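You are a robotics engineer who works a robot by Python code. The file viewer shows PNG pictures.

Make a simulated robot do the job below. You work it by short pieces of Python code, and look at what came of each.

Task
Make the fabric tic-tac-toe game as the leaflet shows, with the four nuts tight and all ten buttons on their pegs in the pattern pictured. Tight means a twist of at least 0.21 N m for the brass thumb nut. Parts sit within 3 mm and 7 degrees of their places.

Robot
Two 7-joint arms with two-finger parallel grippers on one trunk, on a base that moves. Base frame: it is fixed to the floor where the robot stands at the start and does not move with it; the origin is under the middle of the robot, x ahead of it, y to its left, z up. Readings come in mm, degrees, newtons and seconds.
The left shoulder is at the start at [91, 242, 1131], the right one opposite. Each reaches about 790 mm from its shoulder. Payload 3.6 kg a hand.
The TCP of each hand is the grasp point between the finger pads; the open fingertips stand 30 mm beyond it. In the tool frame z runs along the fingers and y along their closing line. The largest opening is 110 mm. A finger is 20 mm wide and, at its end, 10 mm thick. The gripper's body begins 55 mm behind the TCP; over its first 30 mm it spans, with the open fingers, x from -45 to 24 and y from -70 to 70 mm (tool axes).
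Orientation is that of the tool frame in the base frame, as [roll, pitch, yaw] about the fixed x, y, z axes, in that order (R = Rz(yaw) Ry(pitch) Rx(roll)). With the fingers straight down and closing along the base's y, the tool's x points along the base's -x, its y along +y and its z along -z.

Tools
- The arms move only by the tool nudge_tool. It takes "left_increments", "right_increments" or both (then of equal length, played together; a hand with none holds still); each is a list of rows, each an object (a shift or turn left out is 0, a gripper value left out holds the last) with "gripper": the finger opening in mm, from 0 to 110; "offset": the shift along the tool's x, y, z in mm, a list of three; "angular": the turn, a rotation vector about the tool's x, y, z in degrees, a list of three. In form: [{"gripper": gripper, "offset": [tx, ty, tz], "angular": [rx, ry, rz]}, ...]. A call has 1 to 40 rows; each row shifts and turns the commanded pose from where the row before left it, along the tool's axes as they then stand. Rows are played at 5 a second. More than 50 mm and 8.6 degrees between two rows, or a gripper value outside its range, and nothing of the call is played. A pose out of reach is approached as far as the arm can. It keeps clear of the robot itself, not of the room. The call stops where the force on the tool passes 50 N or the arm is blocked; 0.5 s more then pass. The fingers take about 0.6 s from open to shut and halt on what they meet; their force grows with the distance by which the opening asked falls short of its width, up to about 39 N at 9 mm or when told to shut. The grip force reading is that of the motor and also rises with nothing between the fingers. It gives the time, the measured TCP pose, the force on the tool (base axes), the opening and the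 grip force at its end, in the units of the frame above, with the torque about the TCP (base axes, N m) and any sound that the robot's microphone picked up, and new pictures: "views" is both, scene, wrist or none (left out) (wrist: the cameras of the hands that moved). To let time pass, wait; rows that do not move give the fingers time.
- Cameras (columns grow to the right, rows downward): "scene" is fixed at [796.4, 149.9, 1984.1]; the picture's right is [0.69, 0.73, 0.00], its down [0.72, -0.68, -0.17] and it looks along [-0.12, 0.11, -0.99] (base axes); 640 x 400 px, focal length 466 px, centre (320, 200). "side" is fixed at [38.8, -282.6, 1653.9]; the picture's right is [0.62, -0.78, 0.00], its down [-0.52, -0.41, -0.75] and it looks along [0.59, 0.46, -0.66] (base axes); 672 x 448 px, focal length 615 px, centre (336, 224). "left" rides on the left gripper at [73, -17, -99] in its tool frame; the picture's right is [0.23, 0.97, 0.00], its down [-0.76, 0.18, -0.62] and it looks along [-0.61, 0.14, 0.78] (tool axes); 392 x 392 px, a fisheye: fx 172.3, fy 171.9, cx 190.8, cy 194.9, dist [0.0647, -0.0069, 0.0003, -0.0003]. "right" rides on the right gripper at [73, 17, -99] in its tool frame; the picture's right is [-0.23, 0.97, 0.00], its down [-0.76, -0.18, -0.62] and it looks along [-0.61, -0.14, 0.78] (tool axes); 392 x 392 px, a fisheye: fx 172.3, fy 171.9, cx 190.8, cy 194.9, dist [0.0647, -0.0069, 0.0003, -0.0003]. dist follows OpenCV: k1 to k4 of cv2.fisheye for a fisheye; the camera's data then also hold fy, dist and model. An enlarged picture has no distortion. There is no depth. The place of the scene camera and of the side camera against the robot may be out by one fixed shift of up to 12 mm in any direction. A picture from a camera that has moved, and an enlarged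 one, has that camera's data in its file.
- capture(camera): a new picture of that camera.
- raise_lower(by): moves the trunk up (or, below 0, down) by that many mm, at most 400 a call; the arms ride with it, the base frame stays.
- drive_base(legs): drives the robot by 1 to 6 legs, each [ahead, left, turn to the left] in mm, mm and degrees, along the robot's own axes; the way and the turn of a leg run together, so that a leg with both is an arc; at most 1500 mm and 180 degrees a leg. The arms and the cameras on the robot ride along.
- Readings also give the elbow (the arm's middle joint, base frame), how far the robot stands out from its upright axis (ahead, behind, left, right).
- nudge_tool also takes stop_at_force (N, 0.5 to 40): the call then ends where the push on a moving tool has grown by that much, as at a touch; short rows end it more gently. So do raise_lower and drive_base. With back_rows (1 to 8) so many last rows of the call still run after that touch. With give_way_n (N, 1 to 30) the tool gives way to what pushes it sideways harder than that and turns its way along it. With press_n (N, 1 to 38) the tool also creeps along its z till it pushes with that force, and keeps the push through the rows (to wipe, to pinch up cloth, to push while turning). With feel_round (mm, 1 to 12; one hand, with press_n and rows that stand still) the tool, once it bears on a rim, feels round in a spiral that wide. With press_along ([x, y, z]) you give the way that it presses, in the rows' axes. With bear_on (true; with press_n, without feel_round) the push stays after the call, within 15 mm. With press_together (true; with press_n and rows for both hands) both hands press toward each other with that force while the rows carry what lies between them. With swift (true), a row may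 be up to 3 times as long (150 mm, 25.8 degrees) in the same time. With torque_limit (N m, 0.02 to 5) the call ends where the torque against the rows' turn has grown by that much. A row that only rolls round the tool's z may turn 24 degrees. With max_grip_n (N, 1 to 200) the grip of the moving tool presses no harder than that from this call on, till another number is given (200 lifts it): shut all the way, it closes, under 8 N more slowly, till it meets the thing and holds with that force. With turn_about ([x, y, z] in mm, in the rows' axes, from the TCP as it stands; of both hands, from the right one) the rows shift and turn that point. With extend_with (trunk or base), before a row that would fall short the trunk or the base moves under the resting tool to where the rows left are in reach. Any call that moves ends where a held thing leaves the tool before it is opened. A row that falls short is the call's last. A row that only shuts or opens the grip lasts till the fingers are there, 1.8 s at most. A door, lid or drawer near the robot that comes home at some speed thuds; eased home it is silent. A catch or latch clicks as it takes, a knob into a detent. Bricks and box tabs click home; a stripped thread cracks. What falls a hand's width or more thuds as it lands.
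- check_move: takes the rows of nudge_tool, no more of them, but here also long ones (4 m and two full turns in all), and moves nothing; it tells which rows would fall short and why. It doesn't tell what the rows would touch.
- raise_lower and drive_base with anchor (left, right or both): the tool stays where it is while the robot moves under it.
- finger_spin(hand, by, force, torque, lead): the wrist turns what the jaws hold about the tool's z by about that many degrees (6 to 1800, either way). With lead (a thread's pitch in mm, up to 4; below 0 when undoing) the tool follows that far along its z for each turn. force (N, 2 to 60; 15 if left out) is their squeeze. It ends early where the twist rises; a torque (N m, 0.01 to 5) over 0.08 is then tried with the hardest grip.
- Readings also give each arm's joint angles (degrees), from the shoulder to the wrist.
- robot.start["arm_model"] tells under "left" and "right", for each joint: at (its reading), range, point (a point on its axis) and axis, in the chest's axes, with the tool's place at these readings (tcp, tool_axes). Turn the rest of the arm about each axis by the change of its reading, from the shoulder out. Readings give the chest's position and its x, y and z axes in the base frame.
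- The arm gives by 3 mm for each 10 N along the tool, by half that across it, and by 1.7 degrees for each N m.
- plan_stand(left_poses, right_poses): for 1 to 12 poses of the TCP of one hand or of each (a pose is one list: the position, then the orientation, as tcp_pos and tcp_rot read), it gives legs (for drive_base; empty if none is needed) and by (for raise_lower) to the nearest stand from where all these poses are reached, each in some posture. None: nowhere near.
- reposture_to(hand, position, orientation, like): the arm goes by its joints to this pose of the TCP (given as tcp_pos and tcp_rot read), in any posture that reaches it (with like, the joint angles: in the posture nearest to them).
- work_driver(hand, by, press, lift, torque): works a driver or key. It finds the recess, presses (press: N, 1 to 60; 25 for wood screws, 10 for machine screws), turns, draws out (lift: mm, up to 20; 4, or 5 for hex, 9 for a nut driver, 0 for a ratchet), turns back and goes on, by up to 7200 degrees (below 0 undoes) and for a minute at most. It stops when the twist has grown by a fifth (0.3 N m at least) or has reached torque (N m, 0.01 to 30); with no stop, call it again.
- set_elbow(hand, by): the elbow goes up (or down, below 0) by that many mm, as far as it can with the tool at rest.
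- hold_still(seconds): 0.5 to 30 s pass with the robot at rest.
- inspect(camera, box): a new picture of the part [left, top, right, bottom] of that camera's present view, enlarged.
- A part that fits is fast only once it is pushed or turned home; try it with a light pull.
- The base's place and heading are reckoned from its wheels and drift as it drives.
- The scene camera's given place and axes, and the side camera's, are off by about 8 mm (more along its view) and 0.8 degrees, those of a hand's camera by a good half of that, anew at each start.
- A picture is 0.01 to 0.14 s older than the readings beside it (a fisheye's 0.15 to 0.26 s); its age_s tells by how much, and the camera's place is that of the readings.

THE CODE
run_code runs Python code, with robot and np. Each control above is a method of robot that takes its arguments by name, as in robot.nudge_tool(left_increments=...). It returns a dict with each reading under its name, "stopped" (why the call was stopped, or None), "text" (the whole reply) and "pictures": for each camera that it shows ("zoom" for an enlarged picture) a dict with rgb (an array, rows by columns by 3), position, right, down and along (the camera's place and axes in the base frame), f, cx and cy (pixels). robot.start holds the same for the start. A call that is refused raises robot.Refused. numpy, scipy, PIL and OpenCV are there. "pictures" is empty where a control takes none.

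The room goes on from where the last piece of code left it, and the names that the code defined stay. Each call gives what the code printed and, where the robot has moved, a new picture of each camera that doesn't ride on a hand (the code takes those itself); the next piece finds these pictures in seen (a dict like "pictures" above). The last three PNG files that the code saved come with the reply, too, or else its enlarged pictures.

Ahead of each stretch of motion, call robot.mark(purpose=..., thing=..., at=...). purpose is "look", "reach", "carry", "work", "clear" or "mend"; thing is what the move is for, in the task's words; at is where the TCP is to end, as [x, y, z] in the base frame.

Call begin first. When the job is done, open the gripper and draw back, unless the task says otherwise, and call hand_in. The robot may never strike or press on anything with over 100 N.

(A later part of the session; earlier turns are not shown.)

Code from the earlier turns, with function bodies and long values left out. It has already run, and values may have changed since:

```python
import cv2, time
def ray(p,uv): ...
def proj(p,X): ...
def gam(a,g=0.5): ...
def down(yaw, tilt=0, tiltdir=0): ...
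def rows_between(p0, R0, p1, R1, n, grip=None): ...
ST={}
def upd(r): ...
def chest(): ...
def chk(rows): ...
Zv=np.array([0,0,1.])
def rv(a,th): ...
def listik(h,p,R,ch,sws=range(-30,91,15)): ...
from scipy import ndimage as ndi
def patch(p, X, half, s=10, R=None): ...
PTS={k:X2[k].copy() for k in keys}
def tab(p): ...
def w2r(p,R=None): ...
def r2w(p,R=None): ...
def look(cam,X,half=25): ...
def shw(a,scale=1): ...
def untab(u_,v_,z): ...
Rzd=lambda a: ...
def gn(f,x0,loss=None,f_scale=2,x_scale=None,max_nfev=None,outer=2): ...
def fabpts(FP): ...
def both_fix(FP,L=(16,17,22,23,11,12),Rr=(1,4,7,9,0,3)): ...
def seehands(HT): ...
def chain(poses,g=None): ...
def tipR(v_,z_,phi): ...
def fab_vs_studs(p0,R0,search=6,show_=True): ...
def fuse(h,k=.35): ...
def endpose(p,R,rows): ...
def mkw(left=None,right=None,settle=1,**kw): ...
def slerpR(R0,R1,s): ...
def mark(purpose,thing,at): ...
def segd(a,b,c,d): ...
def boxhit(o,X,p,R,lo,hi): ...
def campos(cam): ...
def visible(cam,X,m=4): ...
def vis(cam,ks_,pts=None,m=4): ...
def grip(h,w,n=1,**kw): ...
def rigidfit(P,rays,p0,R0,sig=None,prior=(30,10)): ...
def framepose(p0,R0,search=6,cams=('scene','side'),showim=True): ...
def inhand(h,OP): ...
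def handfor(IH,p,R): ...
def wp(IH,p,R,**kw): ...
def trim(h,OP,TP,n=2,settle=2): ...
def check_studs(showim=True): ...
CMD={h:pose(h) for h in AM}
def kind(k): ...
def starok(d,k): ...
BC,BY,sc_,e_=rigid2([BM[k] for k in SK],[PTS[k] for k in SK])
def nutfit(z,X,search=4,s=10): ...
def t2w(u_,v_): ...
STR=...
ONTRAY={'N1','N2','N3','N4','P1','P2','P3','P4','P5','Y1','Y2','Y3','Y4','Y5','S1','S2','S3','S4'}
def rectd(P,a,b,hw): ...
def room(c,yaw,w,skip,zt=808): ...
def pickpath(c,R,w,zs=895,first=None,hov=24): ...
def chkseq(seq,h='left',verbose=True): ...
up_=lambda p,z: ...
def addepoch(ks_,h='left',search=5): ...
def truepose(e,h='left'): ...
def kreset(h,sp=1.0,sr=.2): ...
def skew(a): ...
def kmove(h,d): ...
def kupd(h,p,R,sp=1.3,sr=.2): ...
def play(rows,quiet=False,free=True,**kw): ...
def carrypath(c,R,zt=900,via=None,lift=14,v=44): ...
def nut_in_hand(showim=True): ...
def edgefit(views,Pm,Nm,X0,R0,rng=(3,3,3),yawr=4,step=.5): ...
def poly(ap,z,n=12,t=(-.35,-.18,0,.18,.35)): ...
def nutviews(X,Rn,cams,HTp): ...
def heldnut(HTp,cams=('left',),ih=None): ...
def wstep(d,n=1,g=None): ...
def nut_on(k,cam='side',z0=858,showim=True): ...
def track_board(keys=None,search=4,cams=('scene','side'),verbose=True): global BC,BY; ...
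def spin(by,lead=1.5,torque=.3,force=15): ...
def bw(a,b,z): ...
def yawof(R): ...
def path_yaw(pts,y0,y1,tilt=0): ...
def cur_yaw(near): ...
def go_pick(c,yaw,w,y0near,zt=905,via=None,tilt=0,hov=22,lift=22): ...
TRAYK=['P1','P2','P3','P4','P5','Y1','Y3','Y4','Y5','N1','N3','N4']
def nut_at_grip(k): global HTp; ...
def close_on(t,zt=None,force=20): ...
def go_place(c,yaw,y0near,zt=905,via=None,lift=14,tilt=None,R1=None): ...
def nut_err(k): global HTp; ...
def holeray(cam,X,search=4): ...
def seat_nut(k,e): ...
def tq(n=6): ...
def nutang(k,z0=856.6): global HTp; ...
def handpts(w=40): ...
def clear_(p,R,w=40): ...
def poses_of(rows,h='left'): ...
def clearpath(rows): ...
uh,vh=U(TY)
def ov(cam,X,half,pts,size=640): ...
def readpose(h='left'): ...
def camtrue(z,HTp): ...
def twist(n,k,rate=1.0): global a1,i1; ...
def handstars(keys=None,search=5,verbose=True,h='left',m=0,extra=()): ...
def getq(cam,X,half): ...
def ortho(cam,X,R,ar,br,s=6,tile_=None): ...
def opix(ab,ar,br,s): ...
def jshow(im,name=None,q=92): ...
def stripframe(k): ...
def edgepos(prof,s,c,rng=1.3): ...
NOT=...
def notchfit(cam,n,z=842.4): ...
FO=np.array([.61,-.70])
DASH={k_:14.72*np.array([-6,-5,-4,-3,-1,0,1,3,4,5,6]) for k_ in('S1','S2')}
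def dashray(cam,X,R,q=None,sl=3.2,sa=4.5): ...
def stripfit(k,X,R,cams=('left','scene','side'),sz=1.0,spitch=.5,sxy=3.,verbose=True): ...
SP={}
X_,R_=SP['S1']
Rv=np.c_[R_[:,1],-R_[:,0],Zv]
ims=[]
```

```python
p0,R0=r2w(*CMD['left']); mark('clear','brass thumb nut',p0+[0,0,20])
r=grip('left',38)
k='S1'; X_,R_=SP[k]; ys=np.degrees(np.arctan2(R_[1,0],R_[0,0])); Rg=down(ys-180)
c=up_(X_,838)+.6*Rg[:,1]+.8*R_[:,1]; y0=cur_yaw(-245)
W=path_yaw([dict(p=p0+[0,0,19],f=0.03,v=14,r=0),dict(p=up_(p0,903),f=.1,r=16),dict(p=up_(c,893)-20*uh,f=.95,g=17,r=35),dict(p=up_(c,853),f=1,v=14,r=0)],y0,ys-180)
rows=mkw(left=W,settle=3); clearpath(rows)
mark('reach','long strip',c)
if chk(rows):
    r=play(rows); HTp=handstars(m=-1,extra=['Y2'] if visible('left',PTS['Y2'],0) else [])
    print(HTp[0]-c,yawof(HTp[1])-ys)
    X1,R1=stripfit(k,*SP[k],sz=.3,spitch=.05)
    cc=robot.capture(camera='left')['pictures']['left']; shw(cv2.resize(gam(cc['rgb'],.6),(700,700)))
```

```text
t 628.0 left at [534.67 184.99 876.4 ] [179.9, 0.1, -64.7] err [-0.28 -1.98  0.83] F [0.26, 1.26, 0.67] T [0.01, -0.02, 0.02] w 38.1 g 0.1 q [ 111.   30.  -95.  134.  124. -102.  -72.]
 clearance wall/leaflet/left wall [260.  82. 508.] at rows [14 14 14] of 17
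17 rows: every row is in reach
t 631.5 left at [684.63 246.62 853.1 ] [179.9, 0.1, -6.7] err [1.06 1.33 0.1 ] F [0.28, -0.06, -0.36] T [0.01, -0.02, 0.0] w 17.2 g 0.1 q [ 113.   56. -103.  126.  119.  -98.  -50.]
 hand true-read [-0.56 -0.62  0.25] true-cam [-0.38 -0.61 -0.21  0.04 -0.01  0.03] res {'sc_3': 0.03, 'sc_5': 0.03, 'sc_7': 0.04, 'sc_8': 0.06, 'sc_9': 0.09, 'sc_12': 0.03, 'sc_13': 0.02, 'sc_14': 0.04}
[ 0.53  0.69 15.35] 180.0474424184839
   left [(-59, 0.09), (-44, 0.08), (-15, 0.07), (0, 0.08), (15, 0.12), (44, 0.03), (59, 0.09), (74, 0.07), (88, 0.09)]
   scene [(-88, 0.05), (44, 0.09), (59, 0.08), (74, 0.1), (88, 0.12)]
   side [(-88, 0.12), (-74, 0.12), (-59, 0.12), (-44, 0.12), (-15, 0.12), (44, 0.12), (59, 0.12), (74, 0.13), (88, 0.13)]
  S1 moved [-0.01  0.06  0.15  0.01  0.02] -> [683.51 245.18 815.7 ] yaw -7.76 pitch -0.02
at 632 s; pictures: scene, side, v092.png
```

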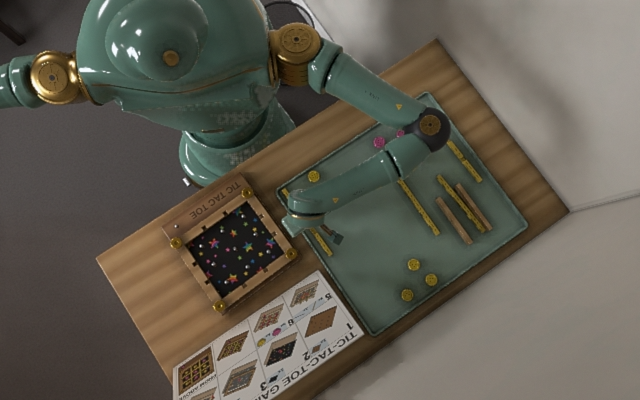

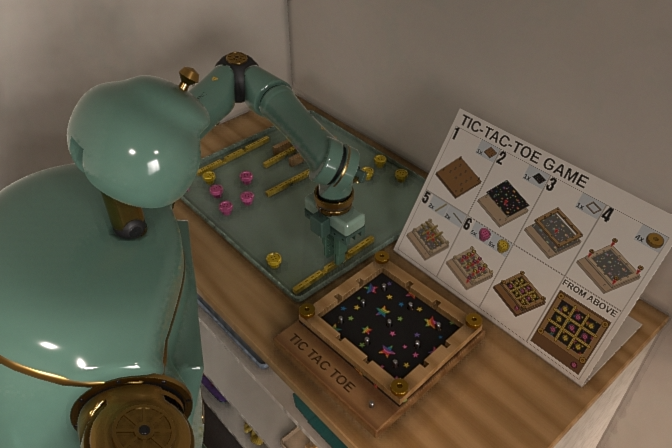

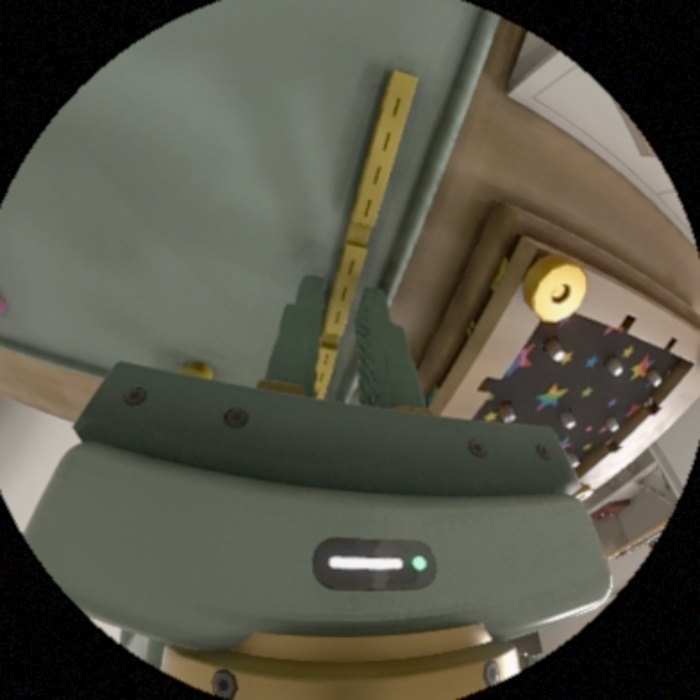

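```python
SP[k]=(X1,R1); kupd('left',*w2r(*HTp),sp=.7)
r=play(mkw(left=[dict(p=c,R=Rg,v=7)],settle=2),stop_at_force=6)
HTp=handstars(m=-1,verbose=False); t=HTp[1].T@(X1-HTp[0]); print('strip in tool',t)
if not r['stopped']:
    r=play({'left':[{'gripper':0.},{},{}]},free=False,max_grip_n=25)
    HTp=handstars(m=-1); X1,R1=stripfit(k,*SP[k],sz=.3,spitch=.1)
    SI=(HTp[1].T@(X1-HTp[0]),HTp[1].T@R1); print('in hand',SI)
    shw(cv2.resize(gam(look('left',X1,25)['rgb'],.6),(500,500)))
```

```text
t 632.7 left at [682.91 245.55 837.9 ] [179.9, 0.1, -6.7] err [-0.64  0.23 -0.1 ] F [-0.17, 0.29, -0.15] T [0.0, -0.03, -0.01] w 17.2 g 0.1 q [ 111.   55. -104.  126.  116.  -96.  -51.]
strip in tool [ 0.32 -1.32 22.56]
t 634.0 left at [682.61 245.56 837.6 ] [-179.8, -0.3, -6.7] err [-0.83  0.2  -0.36] F [0.11, 0.02, 0.03] T [0.02, -0.01, -0.01] w 9.3 g 24.9 q [ 111.   55. -104.  126.  116.  -97.  -50.]
 hand true-read [ 0.25 -1.15 -0.34] true-cam [-0.01 -0.56 -1.1   0.02 -0.05  0.06] res {'sc_3': 0.05, 'sc_5': 0.01, 'sc_8': 0.02, 'sc_9': 0.03, 'sc_13': 0.05, 'sc_14': 0.01}
   left [(0, 0.1), (15, 0.14), (44, 0.04), (59, 0.02), (74, 0.05), (88, 0.08)]
   side [(-88, 0.02), (-74, 0.05), (-59, 0.06), (-44, 0.09), (-15, 0.14), (88, 0.32)]
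  S1 moved [ 0.03 -0.04 -0.    0.13 -0.03] -> [683.54 245.14 815.7 ] yaw -7.64 pitch 0.01
in hand (array([ 0.44, -0.73, 21.57]), array([[ 1.  , -0.  ,  0.01],
       [-0.  , -1.  , -0.  ],
       [ 0.01,  0.  , -1.  ]]))
at 634 s; pictures: scene, side, v093.png
```

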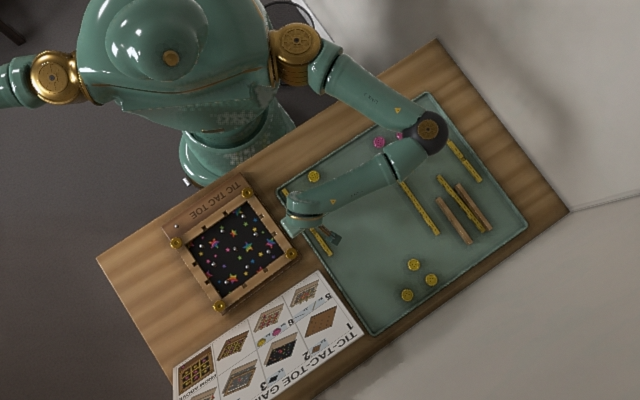

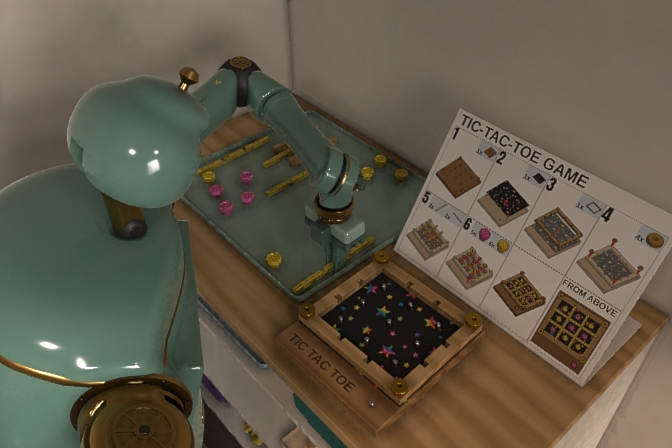

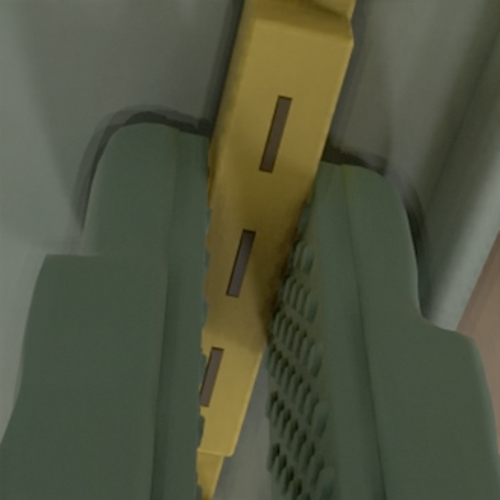

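```python
def slot(name):
    a,b,d={'far':(27,0,90),'near':(-27,0,90),'left':(0,31,0),'right':(0,-31,0)}[name]
    return bw(a+FO[0],b+FO[1],842.4),Rzd(BY+d)
def striperr(k,sl,cams=('left','scene','side'),verbose=True):
    """strip against its slot: along, across, height of its underside over the frame at both ends"""
    global HTp,SI,SW
    HTp=handstars(m=-1,verbose=verbose); X0=HTp[0]+HTp[1]@SI[0]; R0=HTp[1]@SI[1]
    X1,R1=stripfit(k,X0,R0,cams,sz=.7,spitch=.5,sxy=1.,verbose=verbose); SW=(X1,R1); SI=(HTp[1].T@(X1-HTp[0]),HTp[1].T@R1)
    Xs,Rs=slot(sl); L=103 if k in('S1','S2') else 91; sg=np.sign(R1[:,0]@Rs[:,0])
    E=np.array([Rs.T@(X1+sg*s_*L*R1[:,0]-11*R1[:,2]-Xs)-[s_*L,0,0] for s_ in(1,-1)])
    print(' ends (along, across, underside over frame): +',E[0].round(2),' -',E[1].round(2)); return E
def stripmove(sl,dz,keep_z=False):
    """commanded hand pose that brings the strip to the slot's line, its underside dz over the frame's top"""
    Xs,Rs=slot(sl); 
    if SW[1][:,0]@Rs[:,0]<0: Rs=Rs@Rzd(180)
    Xt=Xs+[0,0,11+dz]; dR=Rs@SW[1].T; p,R=r2w(*CMD['left']); return Xt+dR@(p-SW[0]),dR@R
ONTRAY.discard('S1'); kupd('left',*w2r(*HTp),sp=.7)
sl='far'; Xs,Rs=slot(sl); pt,Rt=handfor(SI,Xs+[0,0,11+2.5],Rs); p0,R0=r2w(*CMD['left'])
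W=[dict(p=p0+[0,0,16],v=12,r=0),dict(p=up_(p0,905),R=Rzd(3)@R0,v=26,r=22),dict(p=up_((p0+pt)/2,908),R=Rzd(50)@R0,r=60),dict(p=up_(pt,904),R=Rt,r=14),dict(p=pt,v=8)]
rows=mkw(left=W,settle=3); clearpath(rows); mark('carry','long strip',pt-[0,0,13.5])
if chk(rows):
    r=play(rows); E=striperr(k,sl)
    cc=robot.capture(camera='left')['pictures']['left']; shw(cv2.resize(gam(cc['rgb'],.6),(700,700)))
```

```text
clearance wall/leaflet/left wall [260.  79. 507.] at rows [3 1 3] of 23
23 rows: every row is in reach
t 638.6 left at [640.85  64.3  877.2 ] [180.0, -0.2, 83.8] err [ 0.68 -1.35 -0.26] F [0.04, -0.16, -0.29] T [0.02, 0.03, -0.04] w 9.3 g 24.9 q [ 126.   16. -115.   97.  132.  -83.   37.]
 hand true-read [ 0.78 -0.61  0.39] true-cam [ 2.73 -0.28 -0.25 -0.04 -0.04 -0.03] res {'sc_2': 0.1, 'sc_3': 0.08, 'sc_5': 0.02, 'sc_6': 0.12, 'sc_10': 0.02, 'sc_11': 0.02, 'sc_12': 0.01, 'sc_13': 0.04, 'sc_14': 0.02, 'sc_16': 0.01, 'sc_17': 0.02, 'sc_18': 0.02, 'sc_20': 0.1, 'sc_21': 0.03}
   left [(0, 0.11), (15, 0.06), (44, 0.01), (59, 0.01), (74, 0.02), (88, 0.01)]
   scene [(-88, 0.1)]
   side [(-88, 0.03), (-74, 0.03), (-59, 0.03), (-44, 0.03), (-15, 0.04), (88, 0.07)]
  S1 moved [-0.15  0.62 -0.   -0.05 -0.17] -> [640.84  64.9  856.02] yaw 82.73 pitch -0.0
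 ends (along, across, underside over frame): + [-1.23 -1.44  2.62]  - [-1.23 -1.75  2.63]
at 639 s; pictures: scene, side, v094.png
```

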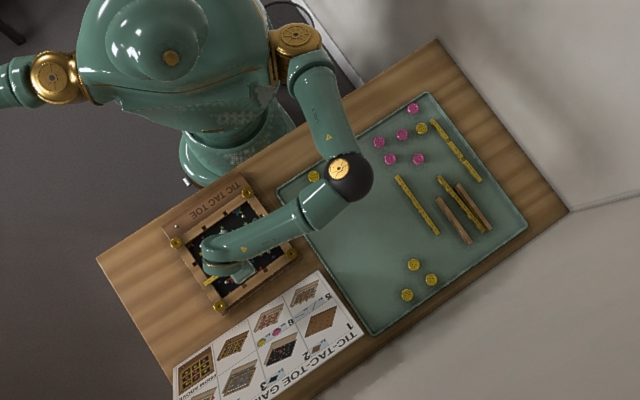

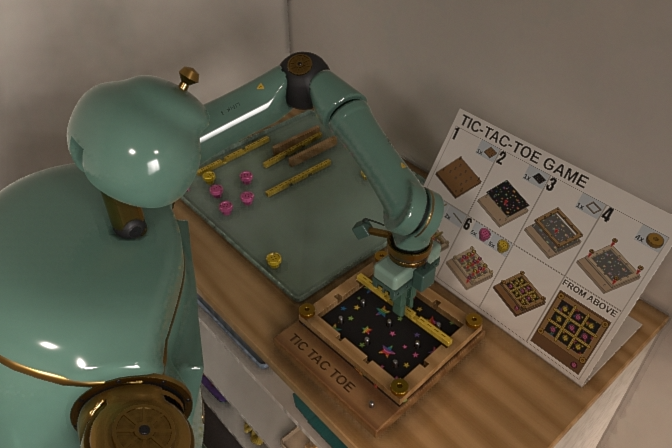

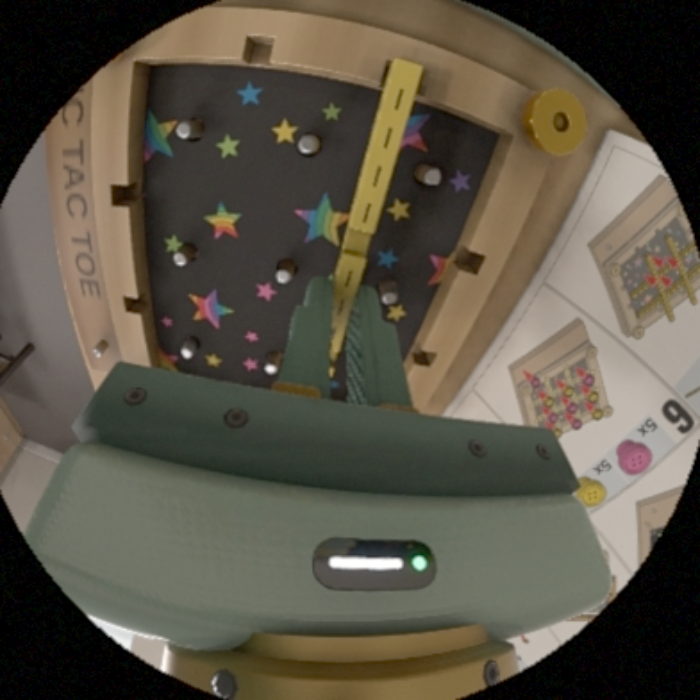

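```python
def tostrip(sl,dz,n=2,settle=2,**kw):
    p1,R1=w2r(*stripmove(sl,dz)); return play({'left':rows_between(*CMD['left'],p1,R1,n)+[{} for _ in range(settle)]},free=False,**kw)
r=tostrip(sl,1.0,2,3); E=striperr(k,sl,verbose=False)
```

```text
t 639.7 left at [639.09  66.33 875.6 ] [-179.5, -0.6, 83.7] err [ 0.03 -0.58 -0.26] F [0.1, 0.52, -0.09] T [-0.03, 0.0, -0.03] w 9.3 g 24.9 q [ 125.   17. -115.   98.  132.  -83.   37.]
 ends (along, across, underside over frame): + [0.94 0.14 1.57]  - [0.95 0.38 0.19]
at 640 s; pictures: scene, side, 2271_zoom.png, 2272_zoom.png, 2273_zoom.png
```

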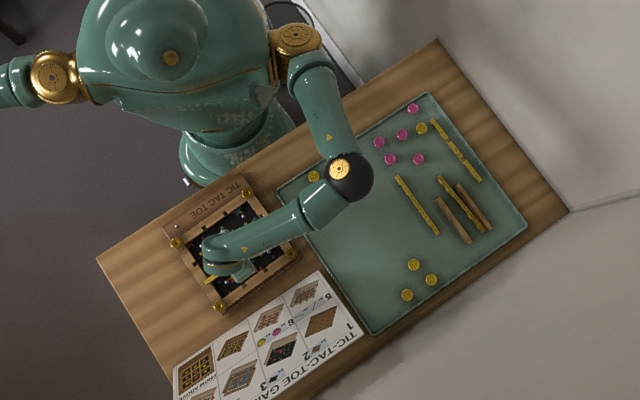

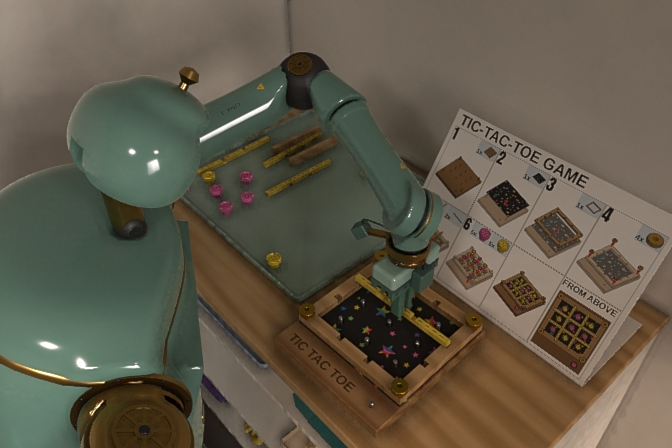

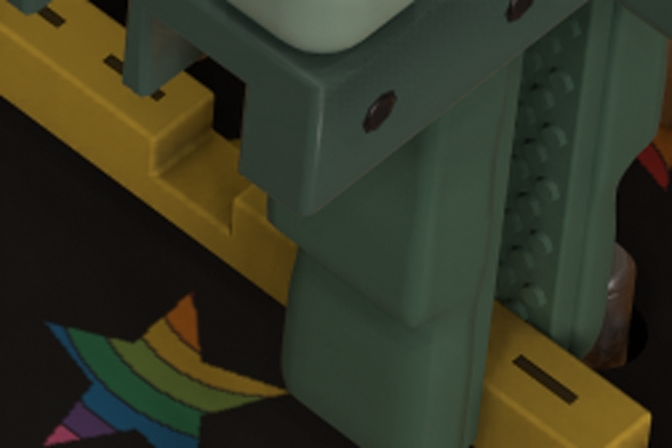

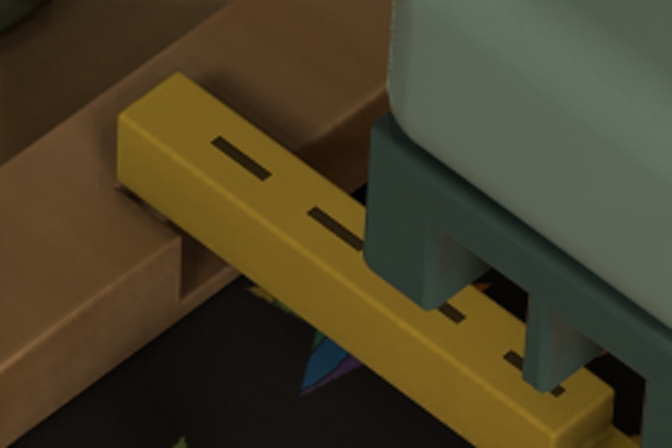

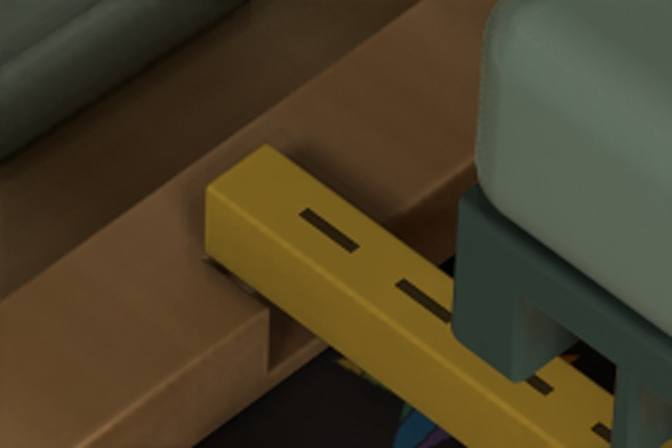

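```python
Xs,Rs=slot(sl); ex,ey=Rs[:,0],Rs[:,1]
rows=wstep(-.2*ey+[0,0,-1.2],1)+wstep(-.8*ex,1)+[{}]+wstep([0,0,-11.2],7)
r=play({'left':rows},free=False,stop_at_force=5)
r=upd(robot.hold_still(seconds=.5)); print(r['left_mean force'],r['left_wrist_torque']); E=striperr(k,sl,verbose=False)
```

```text
t 641.4 left at [639.98  65.72 873.5 ] [-179.5, -0.6, 83.7] err None F [-0.1, -0.1, 1.2] T [-0.02, -0.01, 0.01] w 9.3 g 24.7 q [ 125.   16. -115.   97.  132.  -83.   37.]
  >> stopped in row 6 (left hand): the force on the tool changed by as much as was asked; the commanded pose now lies on the row's line, as far along as the tool got
[-0.11, 0.44, 0.06] [-0.03, -0.02, -0.04]
 ends (along, across, underside over frame): + [ 0.07  1.22 -0.19]  - [ 0.07  0.55 -1.01]
at 642 s; pictures: scene, side, 2304_zoom.png, 2305_zoom.png, 2306_zoom.png
```

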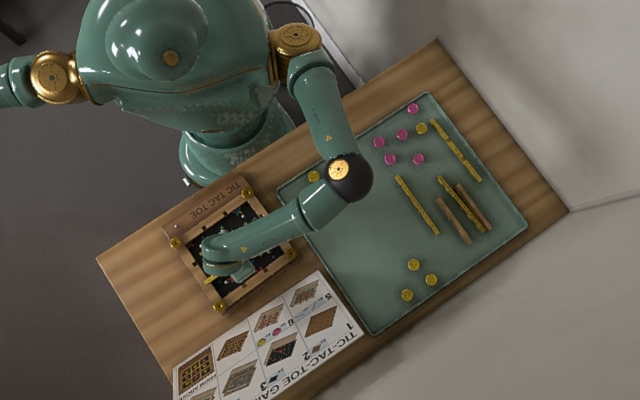

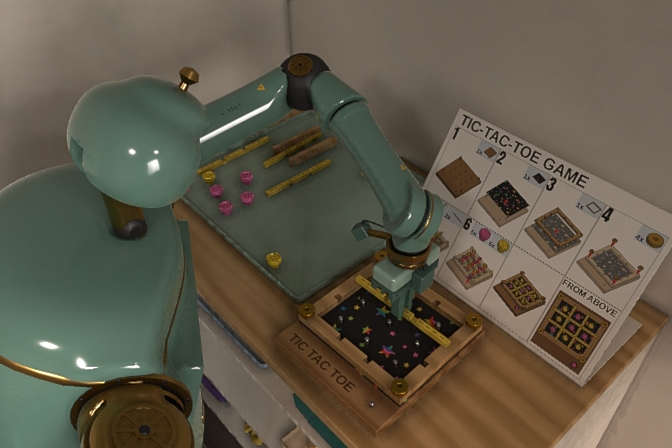

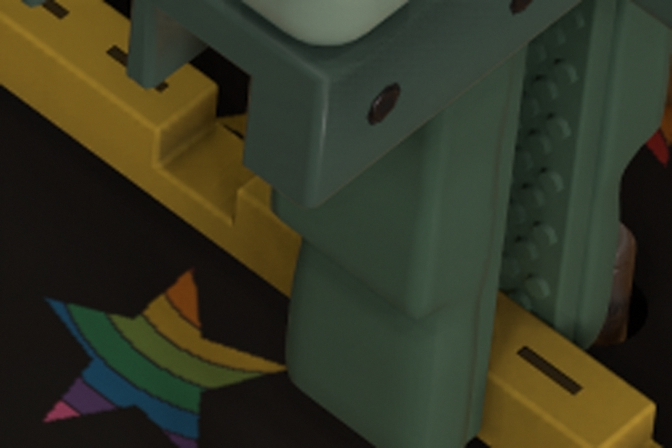

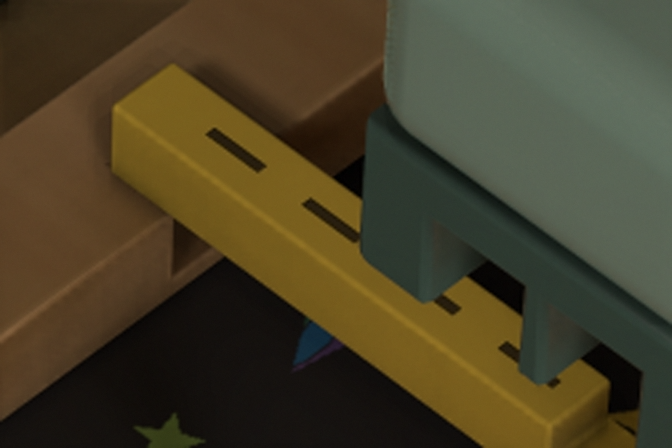

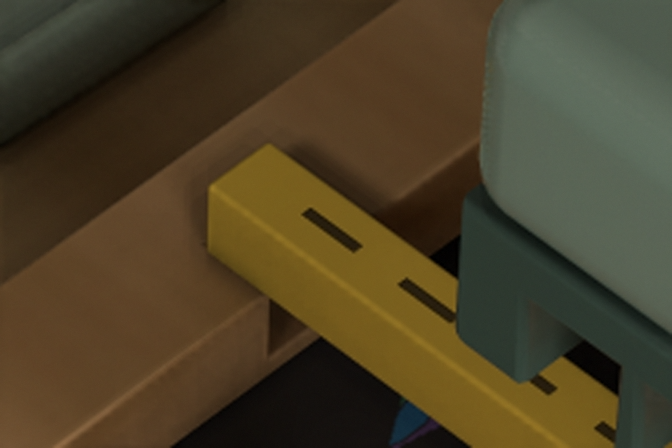

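```python
def stripfix(sl,E,down_=11.,gain=1.0,F=5):
    Xs,Rs=slot(sl); L=103 if k in('S1','S2') else 91; m=E.mean(0); da=-np.degrees((E[0,1]-E[1,1])/(2*L)); dR=Rzd(da*gain)
    p,R=r2w(*CMD['left']); p1=SW[0]+dR@(p-SW[0])-gain*(m[0]*Rs[:,0]+m[1]*Rs[:,1]); A=w2r(p1,dR@R); B=w2r(p1-[0,0,down_],dR@R)
    rows=rows_between(*CMD['left'],*A,1)+[{}]+rows_between(*A,*B,max(1,int(np.ceil(down_/1.6))))
    r=play({'left':rows},free=False,stop_at_force=F)
    if r['stopped']: CMD['left']=(CMD['left'][0],A[1]) if False else CMD['left']
    r=upd(robot.hold_still(seconds=.5)); print(' F',r['left_mean force'],r['left_wrist_torque']); return striperr(k,sl,verbose=False)
E=stripfix(sl,E,10.8)
```

```text
t 644.0 left at [639.57  65.02 864.1 ] [-179.5, -0.6, 83.6] err [-1.27 -0.53  1.4 ] F [0.2, 0.2, 2.2] T [-0.1, 0.0, 0.01] w 9.3 g 25.1 q [ 124.   16. -116.   97.  130.  -82.   37.]
 F [-0.19, 0.83, 2.9] [-0.06, -0.02, -0.03]
 ends (along, across, underside over frame): + [  0.57  -0.16 -10.85]  - [  0.57  -0.04 -10.93]
at 645 s; pictures: scene, side, 2340_zoom.png, 2341_zoom.png, 2342_zoom.png
```

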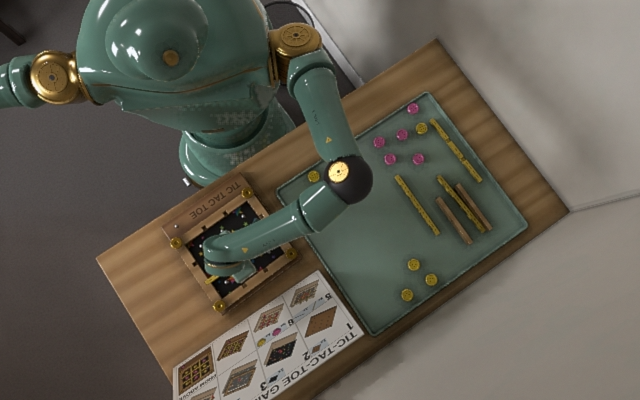

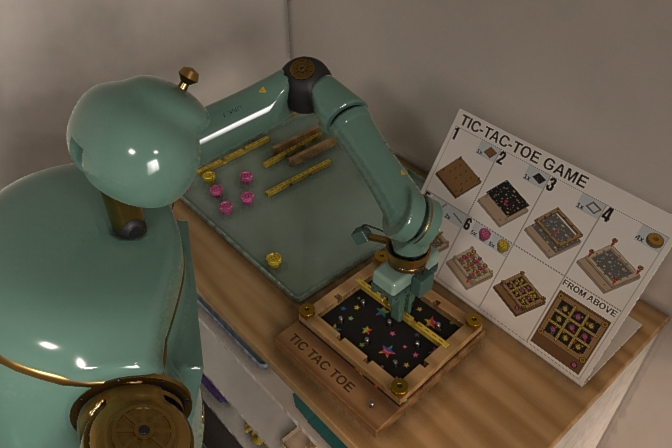

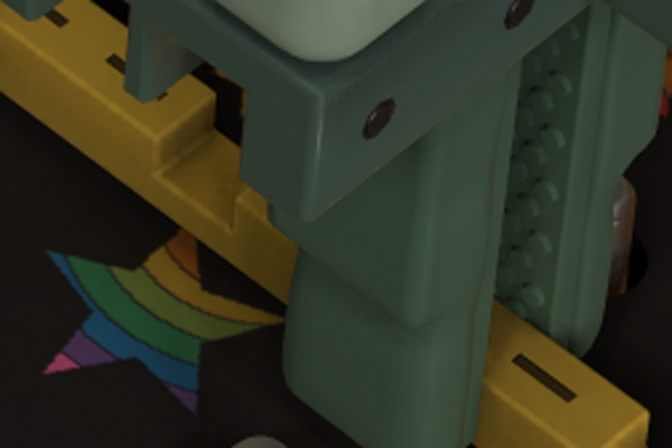

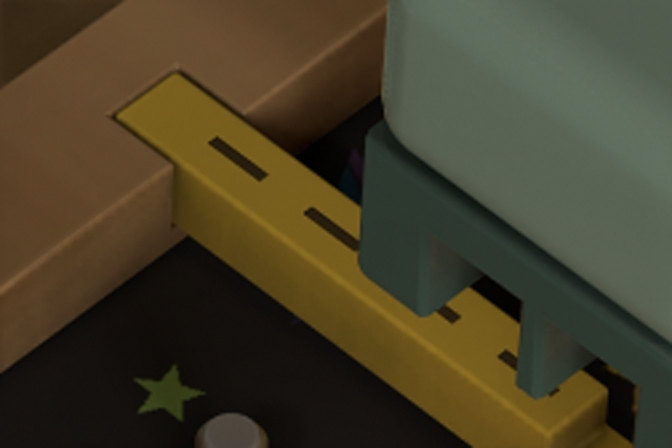

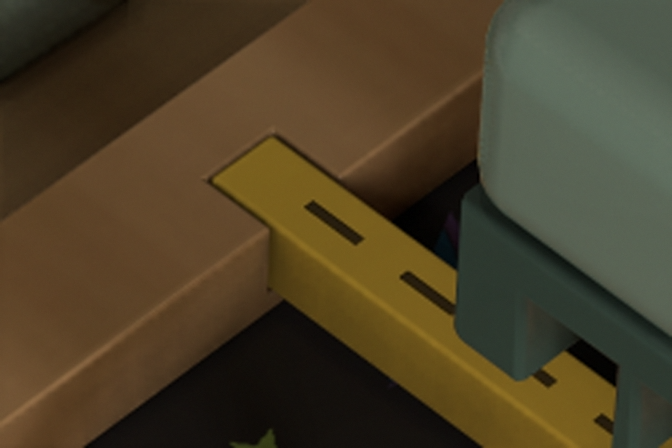

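```python
mark('work','long strip',r2w(*CMD['left'])[0]-[0,0,2])
r=play({'left':wstep(-.5*ex+[0,0,.6],1)+wstep([0,0,-3.6],3)+[{},{},{}]},free=False)
E=striperr(k,sl,verbose=False)
r=play({'left':wstep([0,0,5.4],3)+[{},{},{}]},free=False)
E=striperr(k,sl,verbose=False)
```

```text
t 646.0 left at [639.47  65.03 864.1 ] [-179.6, -0.5, 83.7] err [-1.31 -0.03  4.4 ] F [0.54, 1.89, 9.12] T [0.1, -0.03, -0.02] w 9.3 g 25.0 q [ 124.   16. -116.   97.  130.  -82.   37.]
 ends (along, across, underside over frame): + [  0.51  -0.14 -10.89]  - [  0.51  -0.07 -10.96]
t 647.4 left at [639.17  65.43 865.5 ] [-179.6, -0.6, 83.7] err [-1.61  0.37  0.4 ] F [0.26, 0.03, -0.22] T [0.03, -0.07, 0.01] w 9.3 g 25.0 q [ 124.   16. -116.   97.  130.  -82.   37.]
 ends (along, across, underside over frame): + [ 0.49 -0.14 -9.2 ]  - [ 0.49  0.07 -9.08]
at 647 s; pictures: scene, side, 2411_zoom.png, 2412_zoom.png, 2413_zoom.png
```

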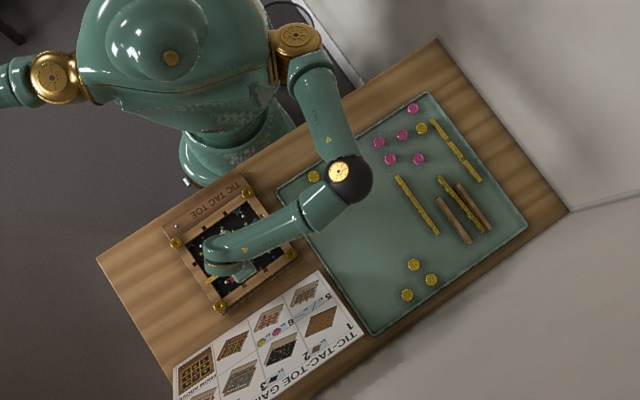

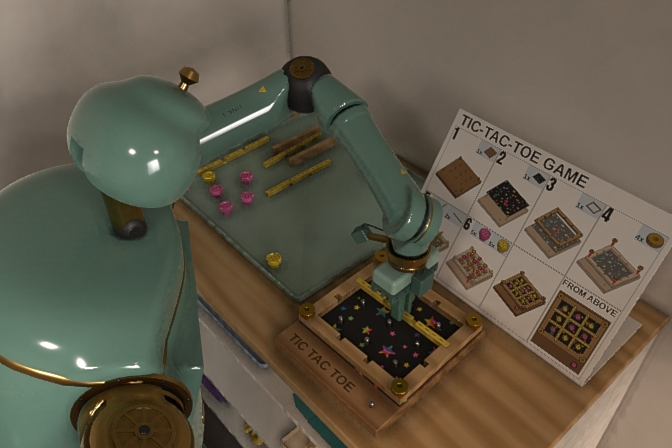

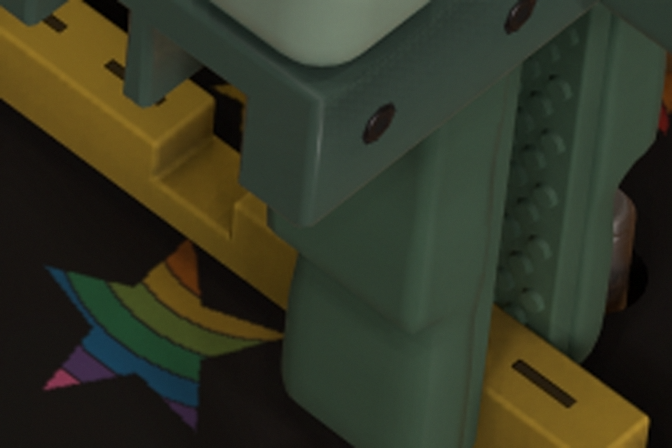

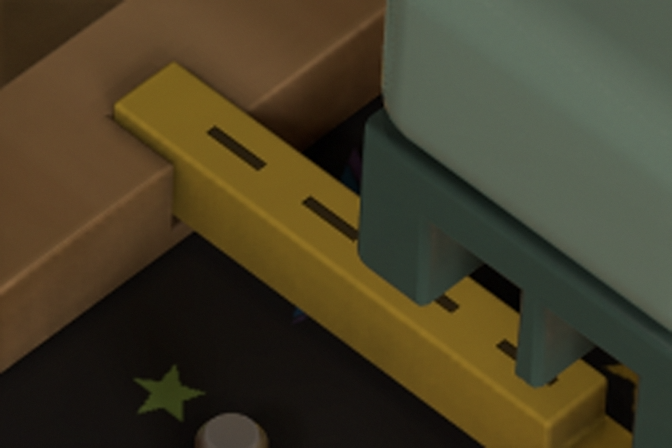

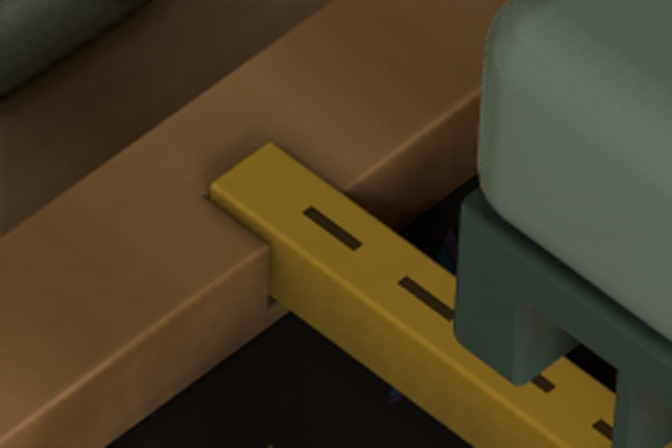

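```python
r=play({'left':wstep(-.6*ex,1)+wstep([0,0,-3.2],3)+[{},{}]},free=False)
E=striperr(k,sl,verbose=False)
p0,R0=r2w(*CMD['left']); mark('clear','long strip',p0+[0,0,25])
r=play({'left':wstep([0,0,1.0],1)+[{'gripper':17.}]},free=False)
k='S2'; X_,R_=SP[k]; ys=np.degrees(np.arctan2(R_[1,0],R_[0,0]))
for yy in(ys,ys-180):
    print(yy); listik('left',*w2r(up_(X_,838),down(yy)),chest(),sws=(0,20))
print([ (k2,np.round(tab(PTS[k2])[:2])) for k2 in sorted(ONTRAY) if k2[0]!='S'])
```

```text
t 648.7 left at [639.54  63.72 863.5 ] [-179.6, -0.6, 83.7] err [-1.15 -0.74  1.6 ] F [0.01, 1.81, 3.28] T [0.04, 0.01, -0.03] w 9.3 g 24.9 q [ 124.   16. -116.   97.  130.  -82.   37.]
 ends (along, across, underside over frame): + [ -0.14   0.13 -10.86]  - [ -0.14   0.11 -10.92]
t 649.5 left at [639.33  63.33 863.3 ] [-179.6, -0.6, 83.7] err [-1.35 -1.14  0.4 ] F [-0.4, 0.0, 0.1] T [0.0, -0.02, -0.02] w 17.3 g 0.1 q [ 124.   16. -116.   97.  130.  -82.   37.]
-7.629897380939554
  sw 0 [ -66.   66.   78.  101.  119. -105.   50.] margin 0 j 1 elbow [ 530.  759. 1045.]
  sw 0 [ -66.   66.   78.  101. -127.  105.  164.] margin 0 j 1 elbow [ 530.  759. 1045.]
  sw 0 [ 114.  114. -102.  101.  119. -105.   50.] margin 33 j 2 elbow [ 530.  759. 1045.]
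  sw 0 [ 114.  114. -102.  101. -127.  105.  164.] margin 8 j 7 elbow [ 530.  759. 1045.]
  sw 20 [ 76. 113. -80. 101. 123. -84.  41.] margin 34 j 2 elbow [ 542.  751. 1118.]
-187.62989738093955
  sw 0 [ -66.   66.   78.  101.  119. -105. -130.] margin 0 j 1 elbow [ 530.  759. 1045.]
  sw 0 [ -66.   66.   78.  101. -127.  105.  -16.] margin 0 j 1 elbow [ 530.  759. 1045.]
  sw 0 [ 114.  114. -102.  101.  119. -105. -130.] margin 33 j 2 elbow [ 530.  759. 1045.]
  sw 0 [ 114.  114. -102.  101. -127.  105.  -16.] margin 33 j 2 elbow [ 530.  759. 1045.]
  sw 20 [  76.  113.  -80.  101.  123.  -84. -139.] margin 33 j 7 elbow [ 542.  751. 1118.]
  sw 20 [  76.  113.  -80.  101. -106.   84.   -8.] margin 34 j 2 elbow [ 542.  751. 1118.]
[('P1', array([133., 886.])), ('P2', array([174., 820.])), ('P3', array([157., 759.])), ('P4', array([209., 756.])), ('P5', array([250., 816.])), ('Y1', array([188., 872.])), ('Y2', array([137., 568.])), ('Y3', array([461., 647.])), ('Y4', array([515., 661.])), ('Y5', array([511., 590.]))]
at 650 s; pictures: scene, side, 2446_zoom.png, 2447_zoom.png, 2448_zoom.png
```

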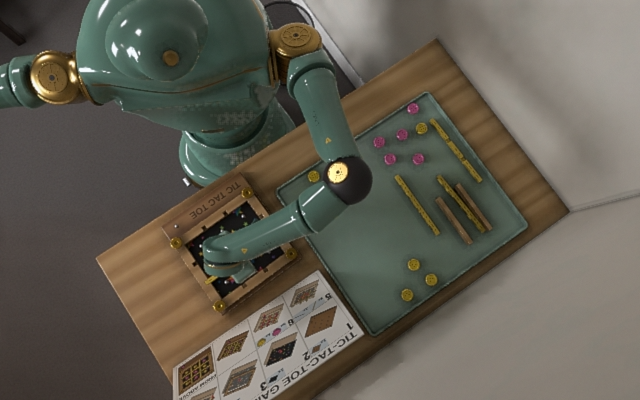

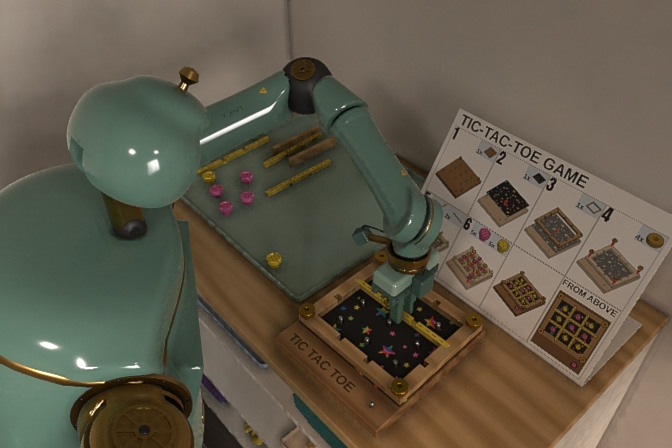

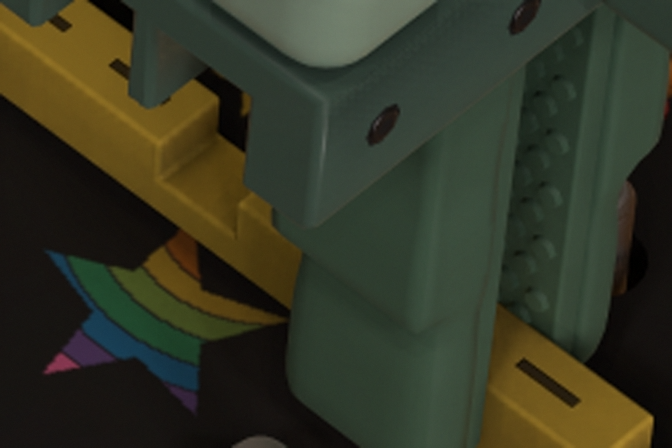

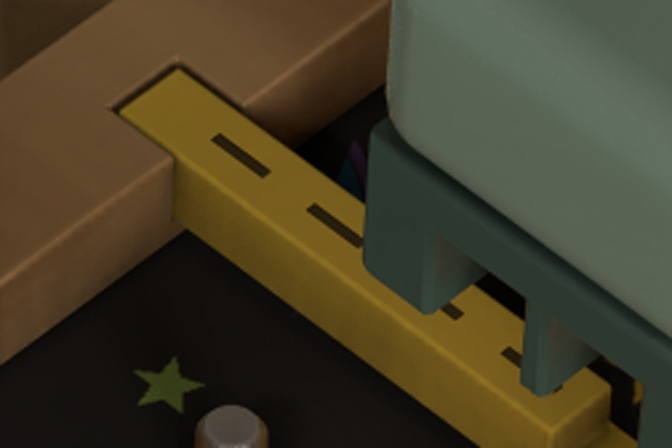

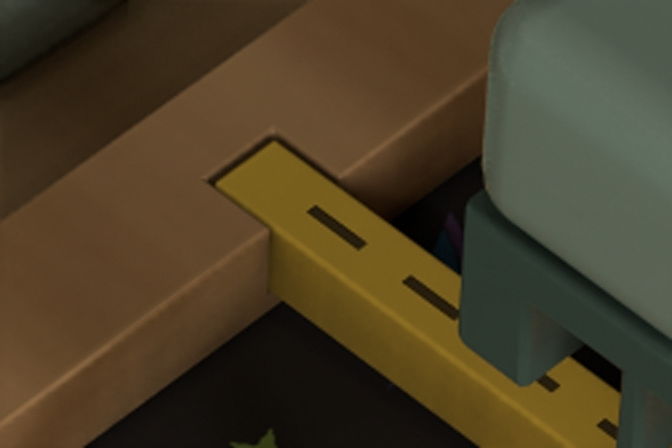

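```python
Rg=down(ys); c=up_(X_,838)+.65*Rg[:,1]; p0,R0=r2w(*CMD['left']); y0=cur_yaw(-97)
W=path_yaw([dict(p=p0+[0,0,20],f=0.0,v=14,r=0),dict(p=up_(p0,908),f=.04,r=22),dict(p=untab(325,640,910),f=.55,r=150),dict(p=up_(c,898),f=.98,r=30),dict(p=up_(c,853),f=1,v=16,r=0)],y0,ys)
rows=mkw(left=W,settle=3); clearpath(rows)
mark('reach','long strip',c)
def trayk(): return [a for a in TRAYK if a in ONTRAY]
if chk(rows):
    r=play(rows); HTp=handstars(trayk())
    print(HTp[0]-c,yawof(HTp[1])-ys)
    X1,R1=stripfit(k,*SP[k],sz=.3,spitch=.05)
    cc=robot.capture(camera='left')['pictures']['left']; shw(cv2.resize(gam(cc['rgb'],.6),(700,700)))
```

```text
clearance wall/leaflet/left wall [193.  66.  80.] at rows [11  8 21] of 24
24 rows: every row is in reach
t 654.4 left at [810.15 656.97 854.7 ] [-179.8, 0.1, 173.5] err [-3.67  0.13  1.7 ] F [-0.2, 0.14, -0.55] T [0.03, 0.0, 0.01] w 17.3 g 0.0 q [ 146.  118. -114.  102.  124. -134.   64.]
 hand true-read [0.07 1.53 0.76] true-cam [-0.82  1.38  0.09 -0.01 -0.   -0.06] res {'P5': 0.02, 'Y1': 0.02}
[-3.6   1.73 17.46] 0.013804064920976522
   left [(-88, 0.03), (-74, 0.04), (-59, 0.02), (-44, 0.02), (-15, 0.02), (0, 0.04), (15, 0.04)]
   scene [(-88, 0.01), (-74, 0.01), (-59, 0.01), (-44, 0.01), (44, 0.04), (59, 0.04), (74, 0.04), (88, 0.05)]
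  S2 moved [-0.01  0.    0.07  0.02  0.01] -> [813.73 656.13 815.6 ] yaw -7.61 pitch -0.01
at 654 s; pictures: scene, side, v095.png
```

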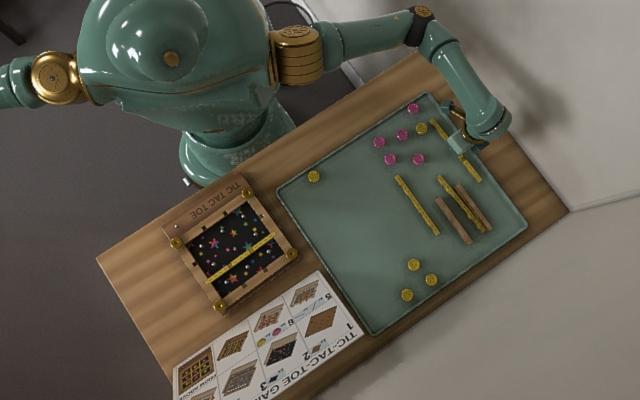

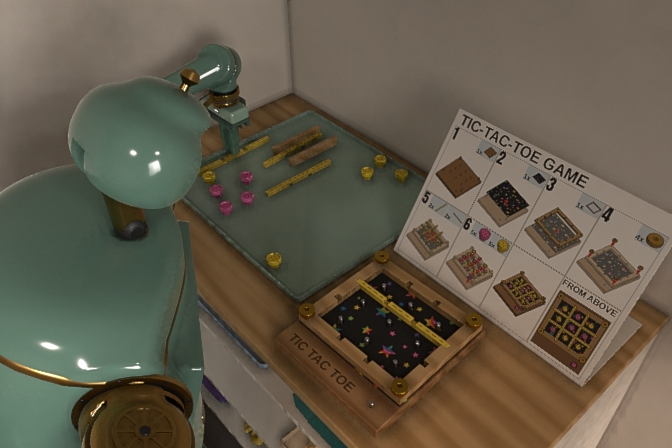

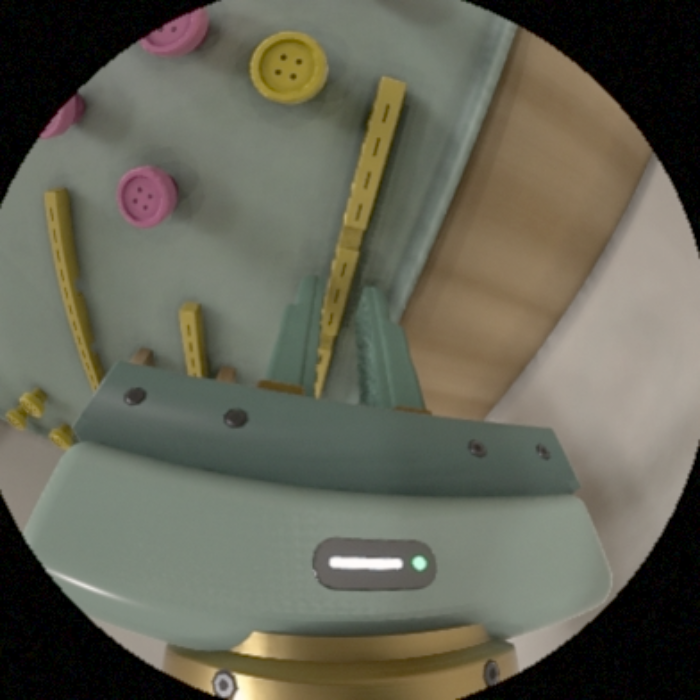

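```python
print('elbow',tab(r2w(np.array(ST['left_elbow']))))
def rel_to(pt,Rt,n,settle=2,mid=None,**kw):
    """from the true pose HTp to (pt,Rt), as a shift of the commanded pose"""
    p,R=r2w(*CMD['left']); dR=Rt@HTp[1].T; p1=p+(pt-HTp[0]); R1=dR@R; rows=[]; A=CMD['left']
    if mid is not None:
        B=w2r(p1+[0,0,mid],R1); rows+=rows_between(*A,*B,1); A=B
    rows+=rows_between(*A,*w2r(p1,R1),n)
    return play({'left':rows+[{} for _ in range(settle)]},free=False,**kw)
SP[k]=(X1,R1)
r=rel_to(c,Rg,3,mid=12,stop_at_force=6)
HTp=handstars(trayk(),verbose=False); t=HTp[1].T@(X1-HTp[0]); print('strip in tool',t)
if not r['stopped'] and abs(t[1]+.65)<2:
    r=play({'left':[{'gripper':0.},{},{}]},free=False,max_grip_n=25)
    HTp=handstars(trayk()); X1,R1=stripfit(k,*SP[k],sz=.3,spitch=.1)
    SI=(HTp[1].T@(X1-HTp[0]),HTp[1].T@R1); print('in hand',SI)
    shw(cv2.resize(gam(look('left',X1,25)['rgb'],.6),(500,500)))
```

```text
elbow [ -0.09 950.83 975.6 ]
t 655.8 left at [816.73 655.85 838.2 ] [179.5, 0.0, 173.4] err [1.69 0.65 1.67] F [0.03, 0.46, -0.14] T [0.01, 0.0, -0.02] w 17.3 g 0.0 q [ 145.  118. -117.  100.  119. -127.   60.]
strip in tool [ 2.32 -0.32 23.01]
t 657.0 left at [816.52 655.45 838.1 ] [179.4, 0.0, 173.4] err [1.49 0.25 1.57] F [0.26, 0.14, 0.06] T [-0.01, 0.0, -0.01] w 9.3 g 24.5 q [ 145.  118. -117.  101.  119. -127.   60.]
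 hand true-read [-1.34  0.9   0.23] true-cam [-0.55  0.15  0.64 -0.01  0.   -0.05] res {'P5': 0.02, 'Y1': 0.02}
   left [(-88, 0.01), (-74, 0.04), (-59, 0.03), (-44, 0.02), (-15, 0.02), (0, 0.04)]
   scene [(-88, 0.01), (-74, 0.01), (-59, 0.01), (-44, 0.02), (44, 0.03), (59, 0.03), (74, 0.04), (88, 0.04)]
  S2 moved [ 0.01 -0.11  0.48 -0.01  0.03] -> [813.74 656.02 816.08] yaw -7.61 pitch -0.03
in hand (array([ 1.39, -0.75, 22.24]), array([[-1.  ,  0.  , -0.  ],
       [ 0.  ,  1.  ,  0.01],
       [ 0.  ,  0.01, -1.  ]]))
at 657 s; pictures: scene, side, v096.png
```

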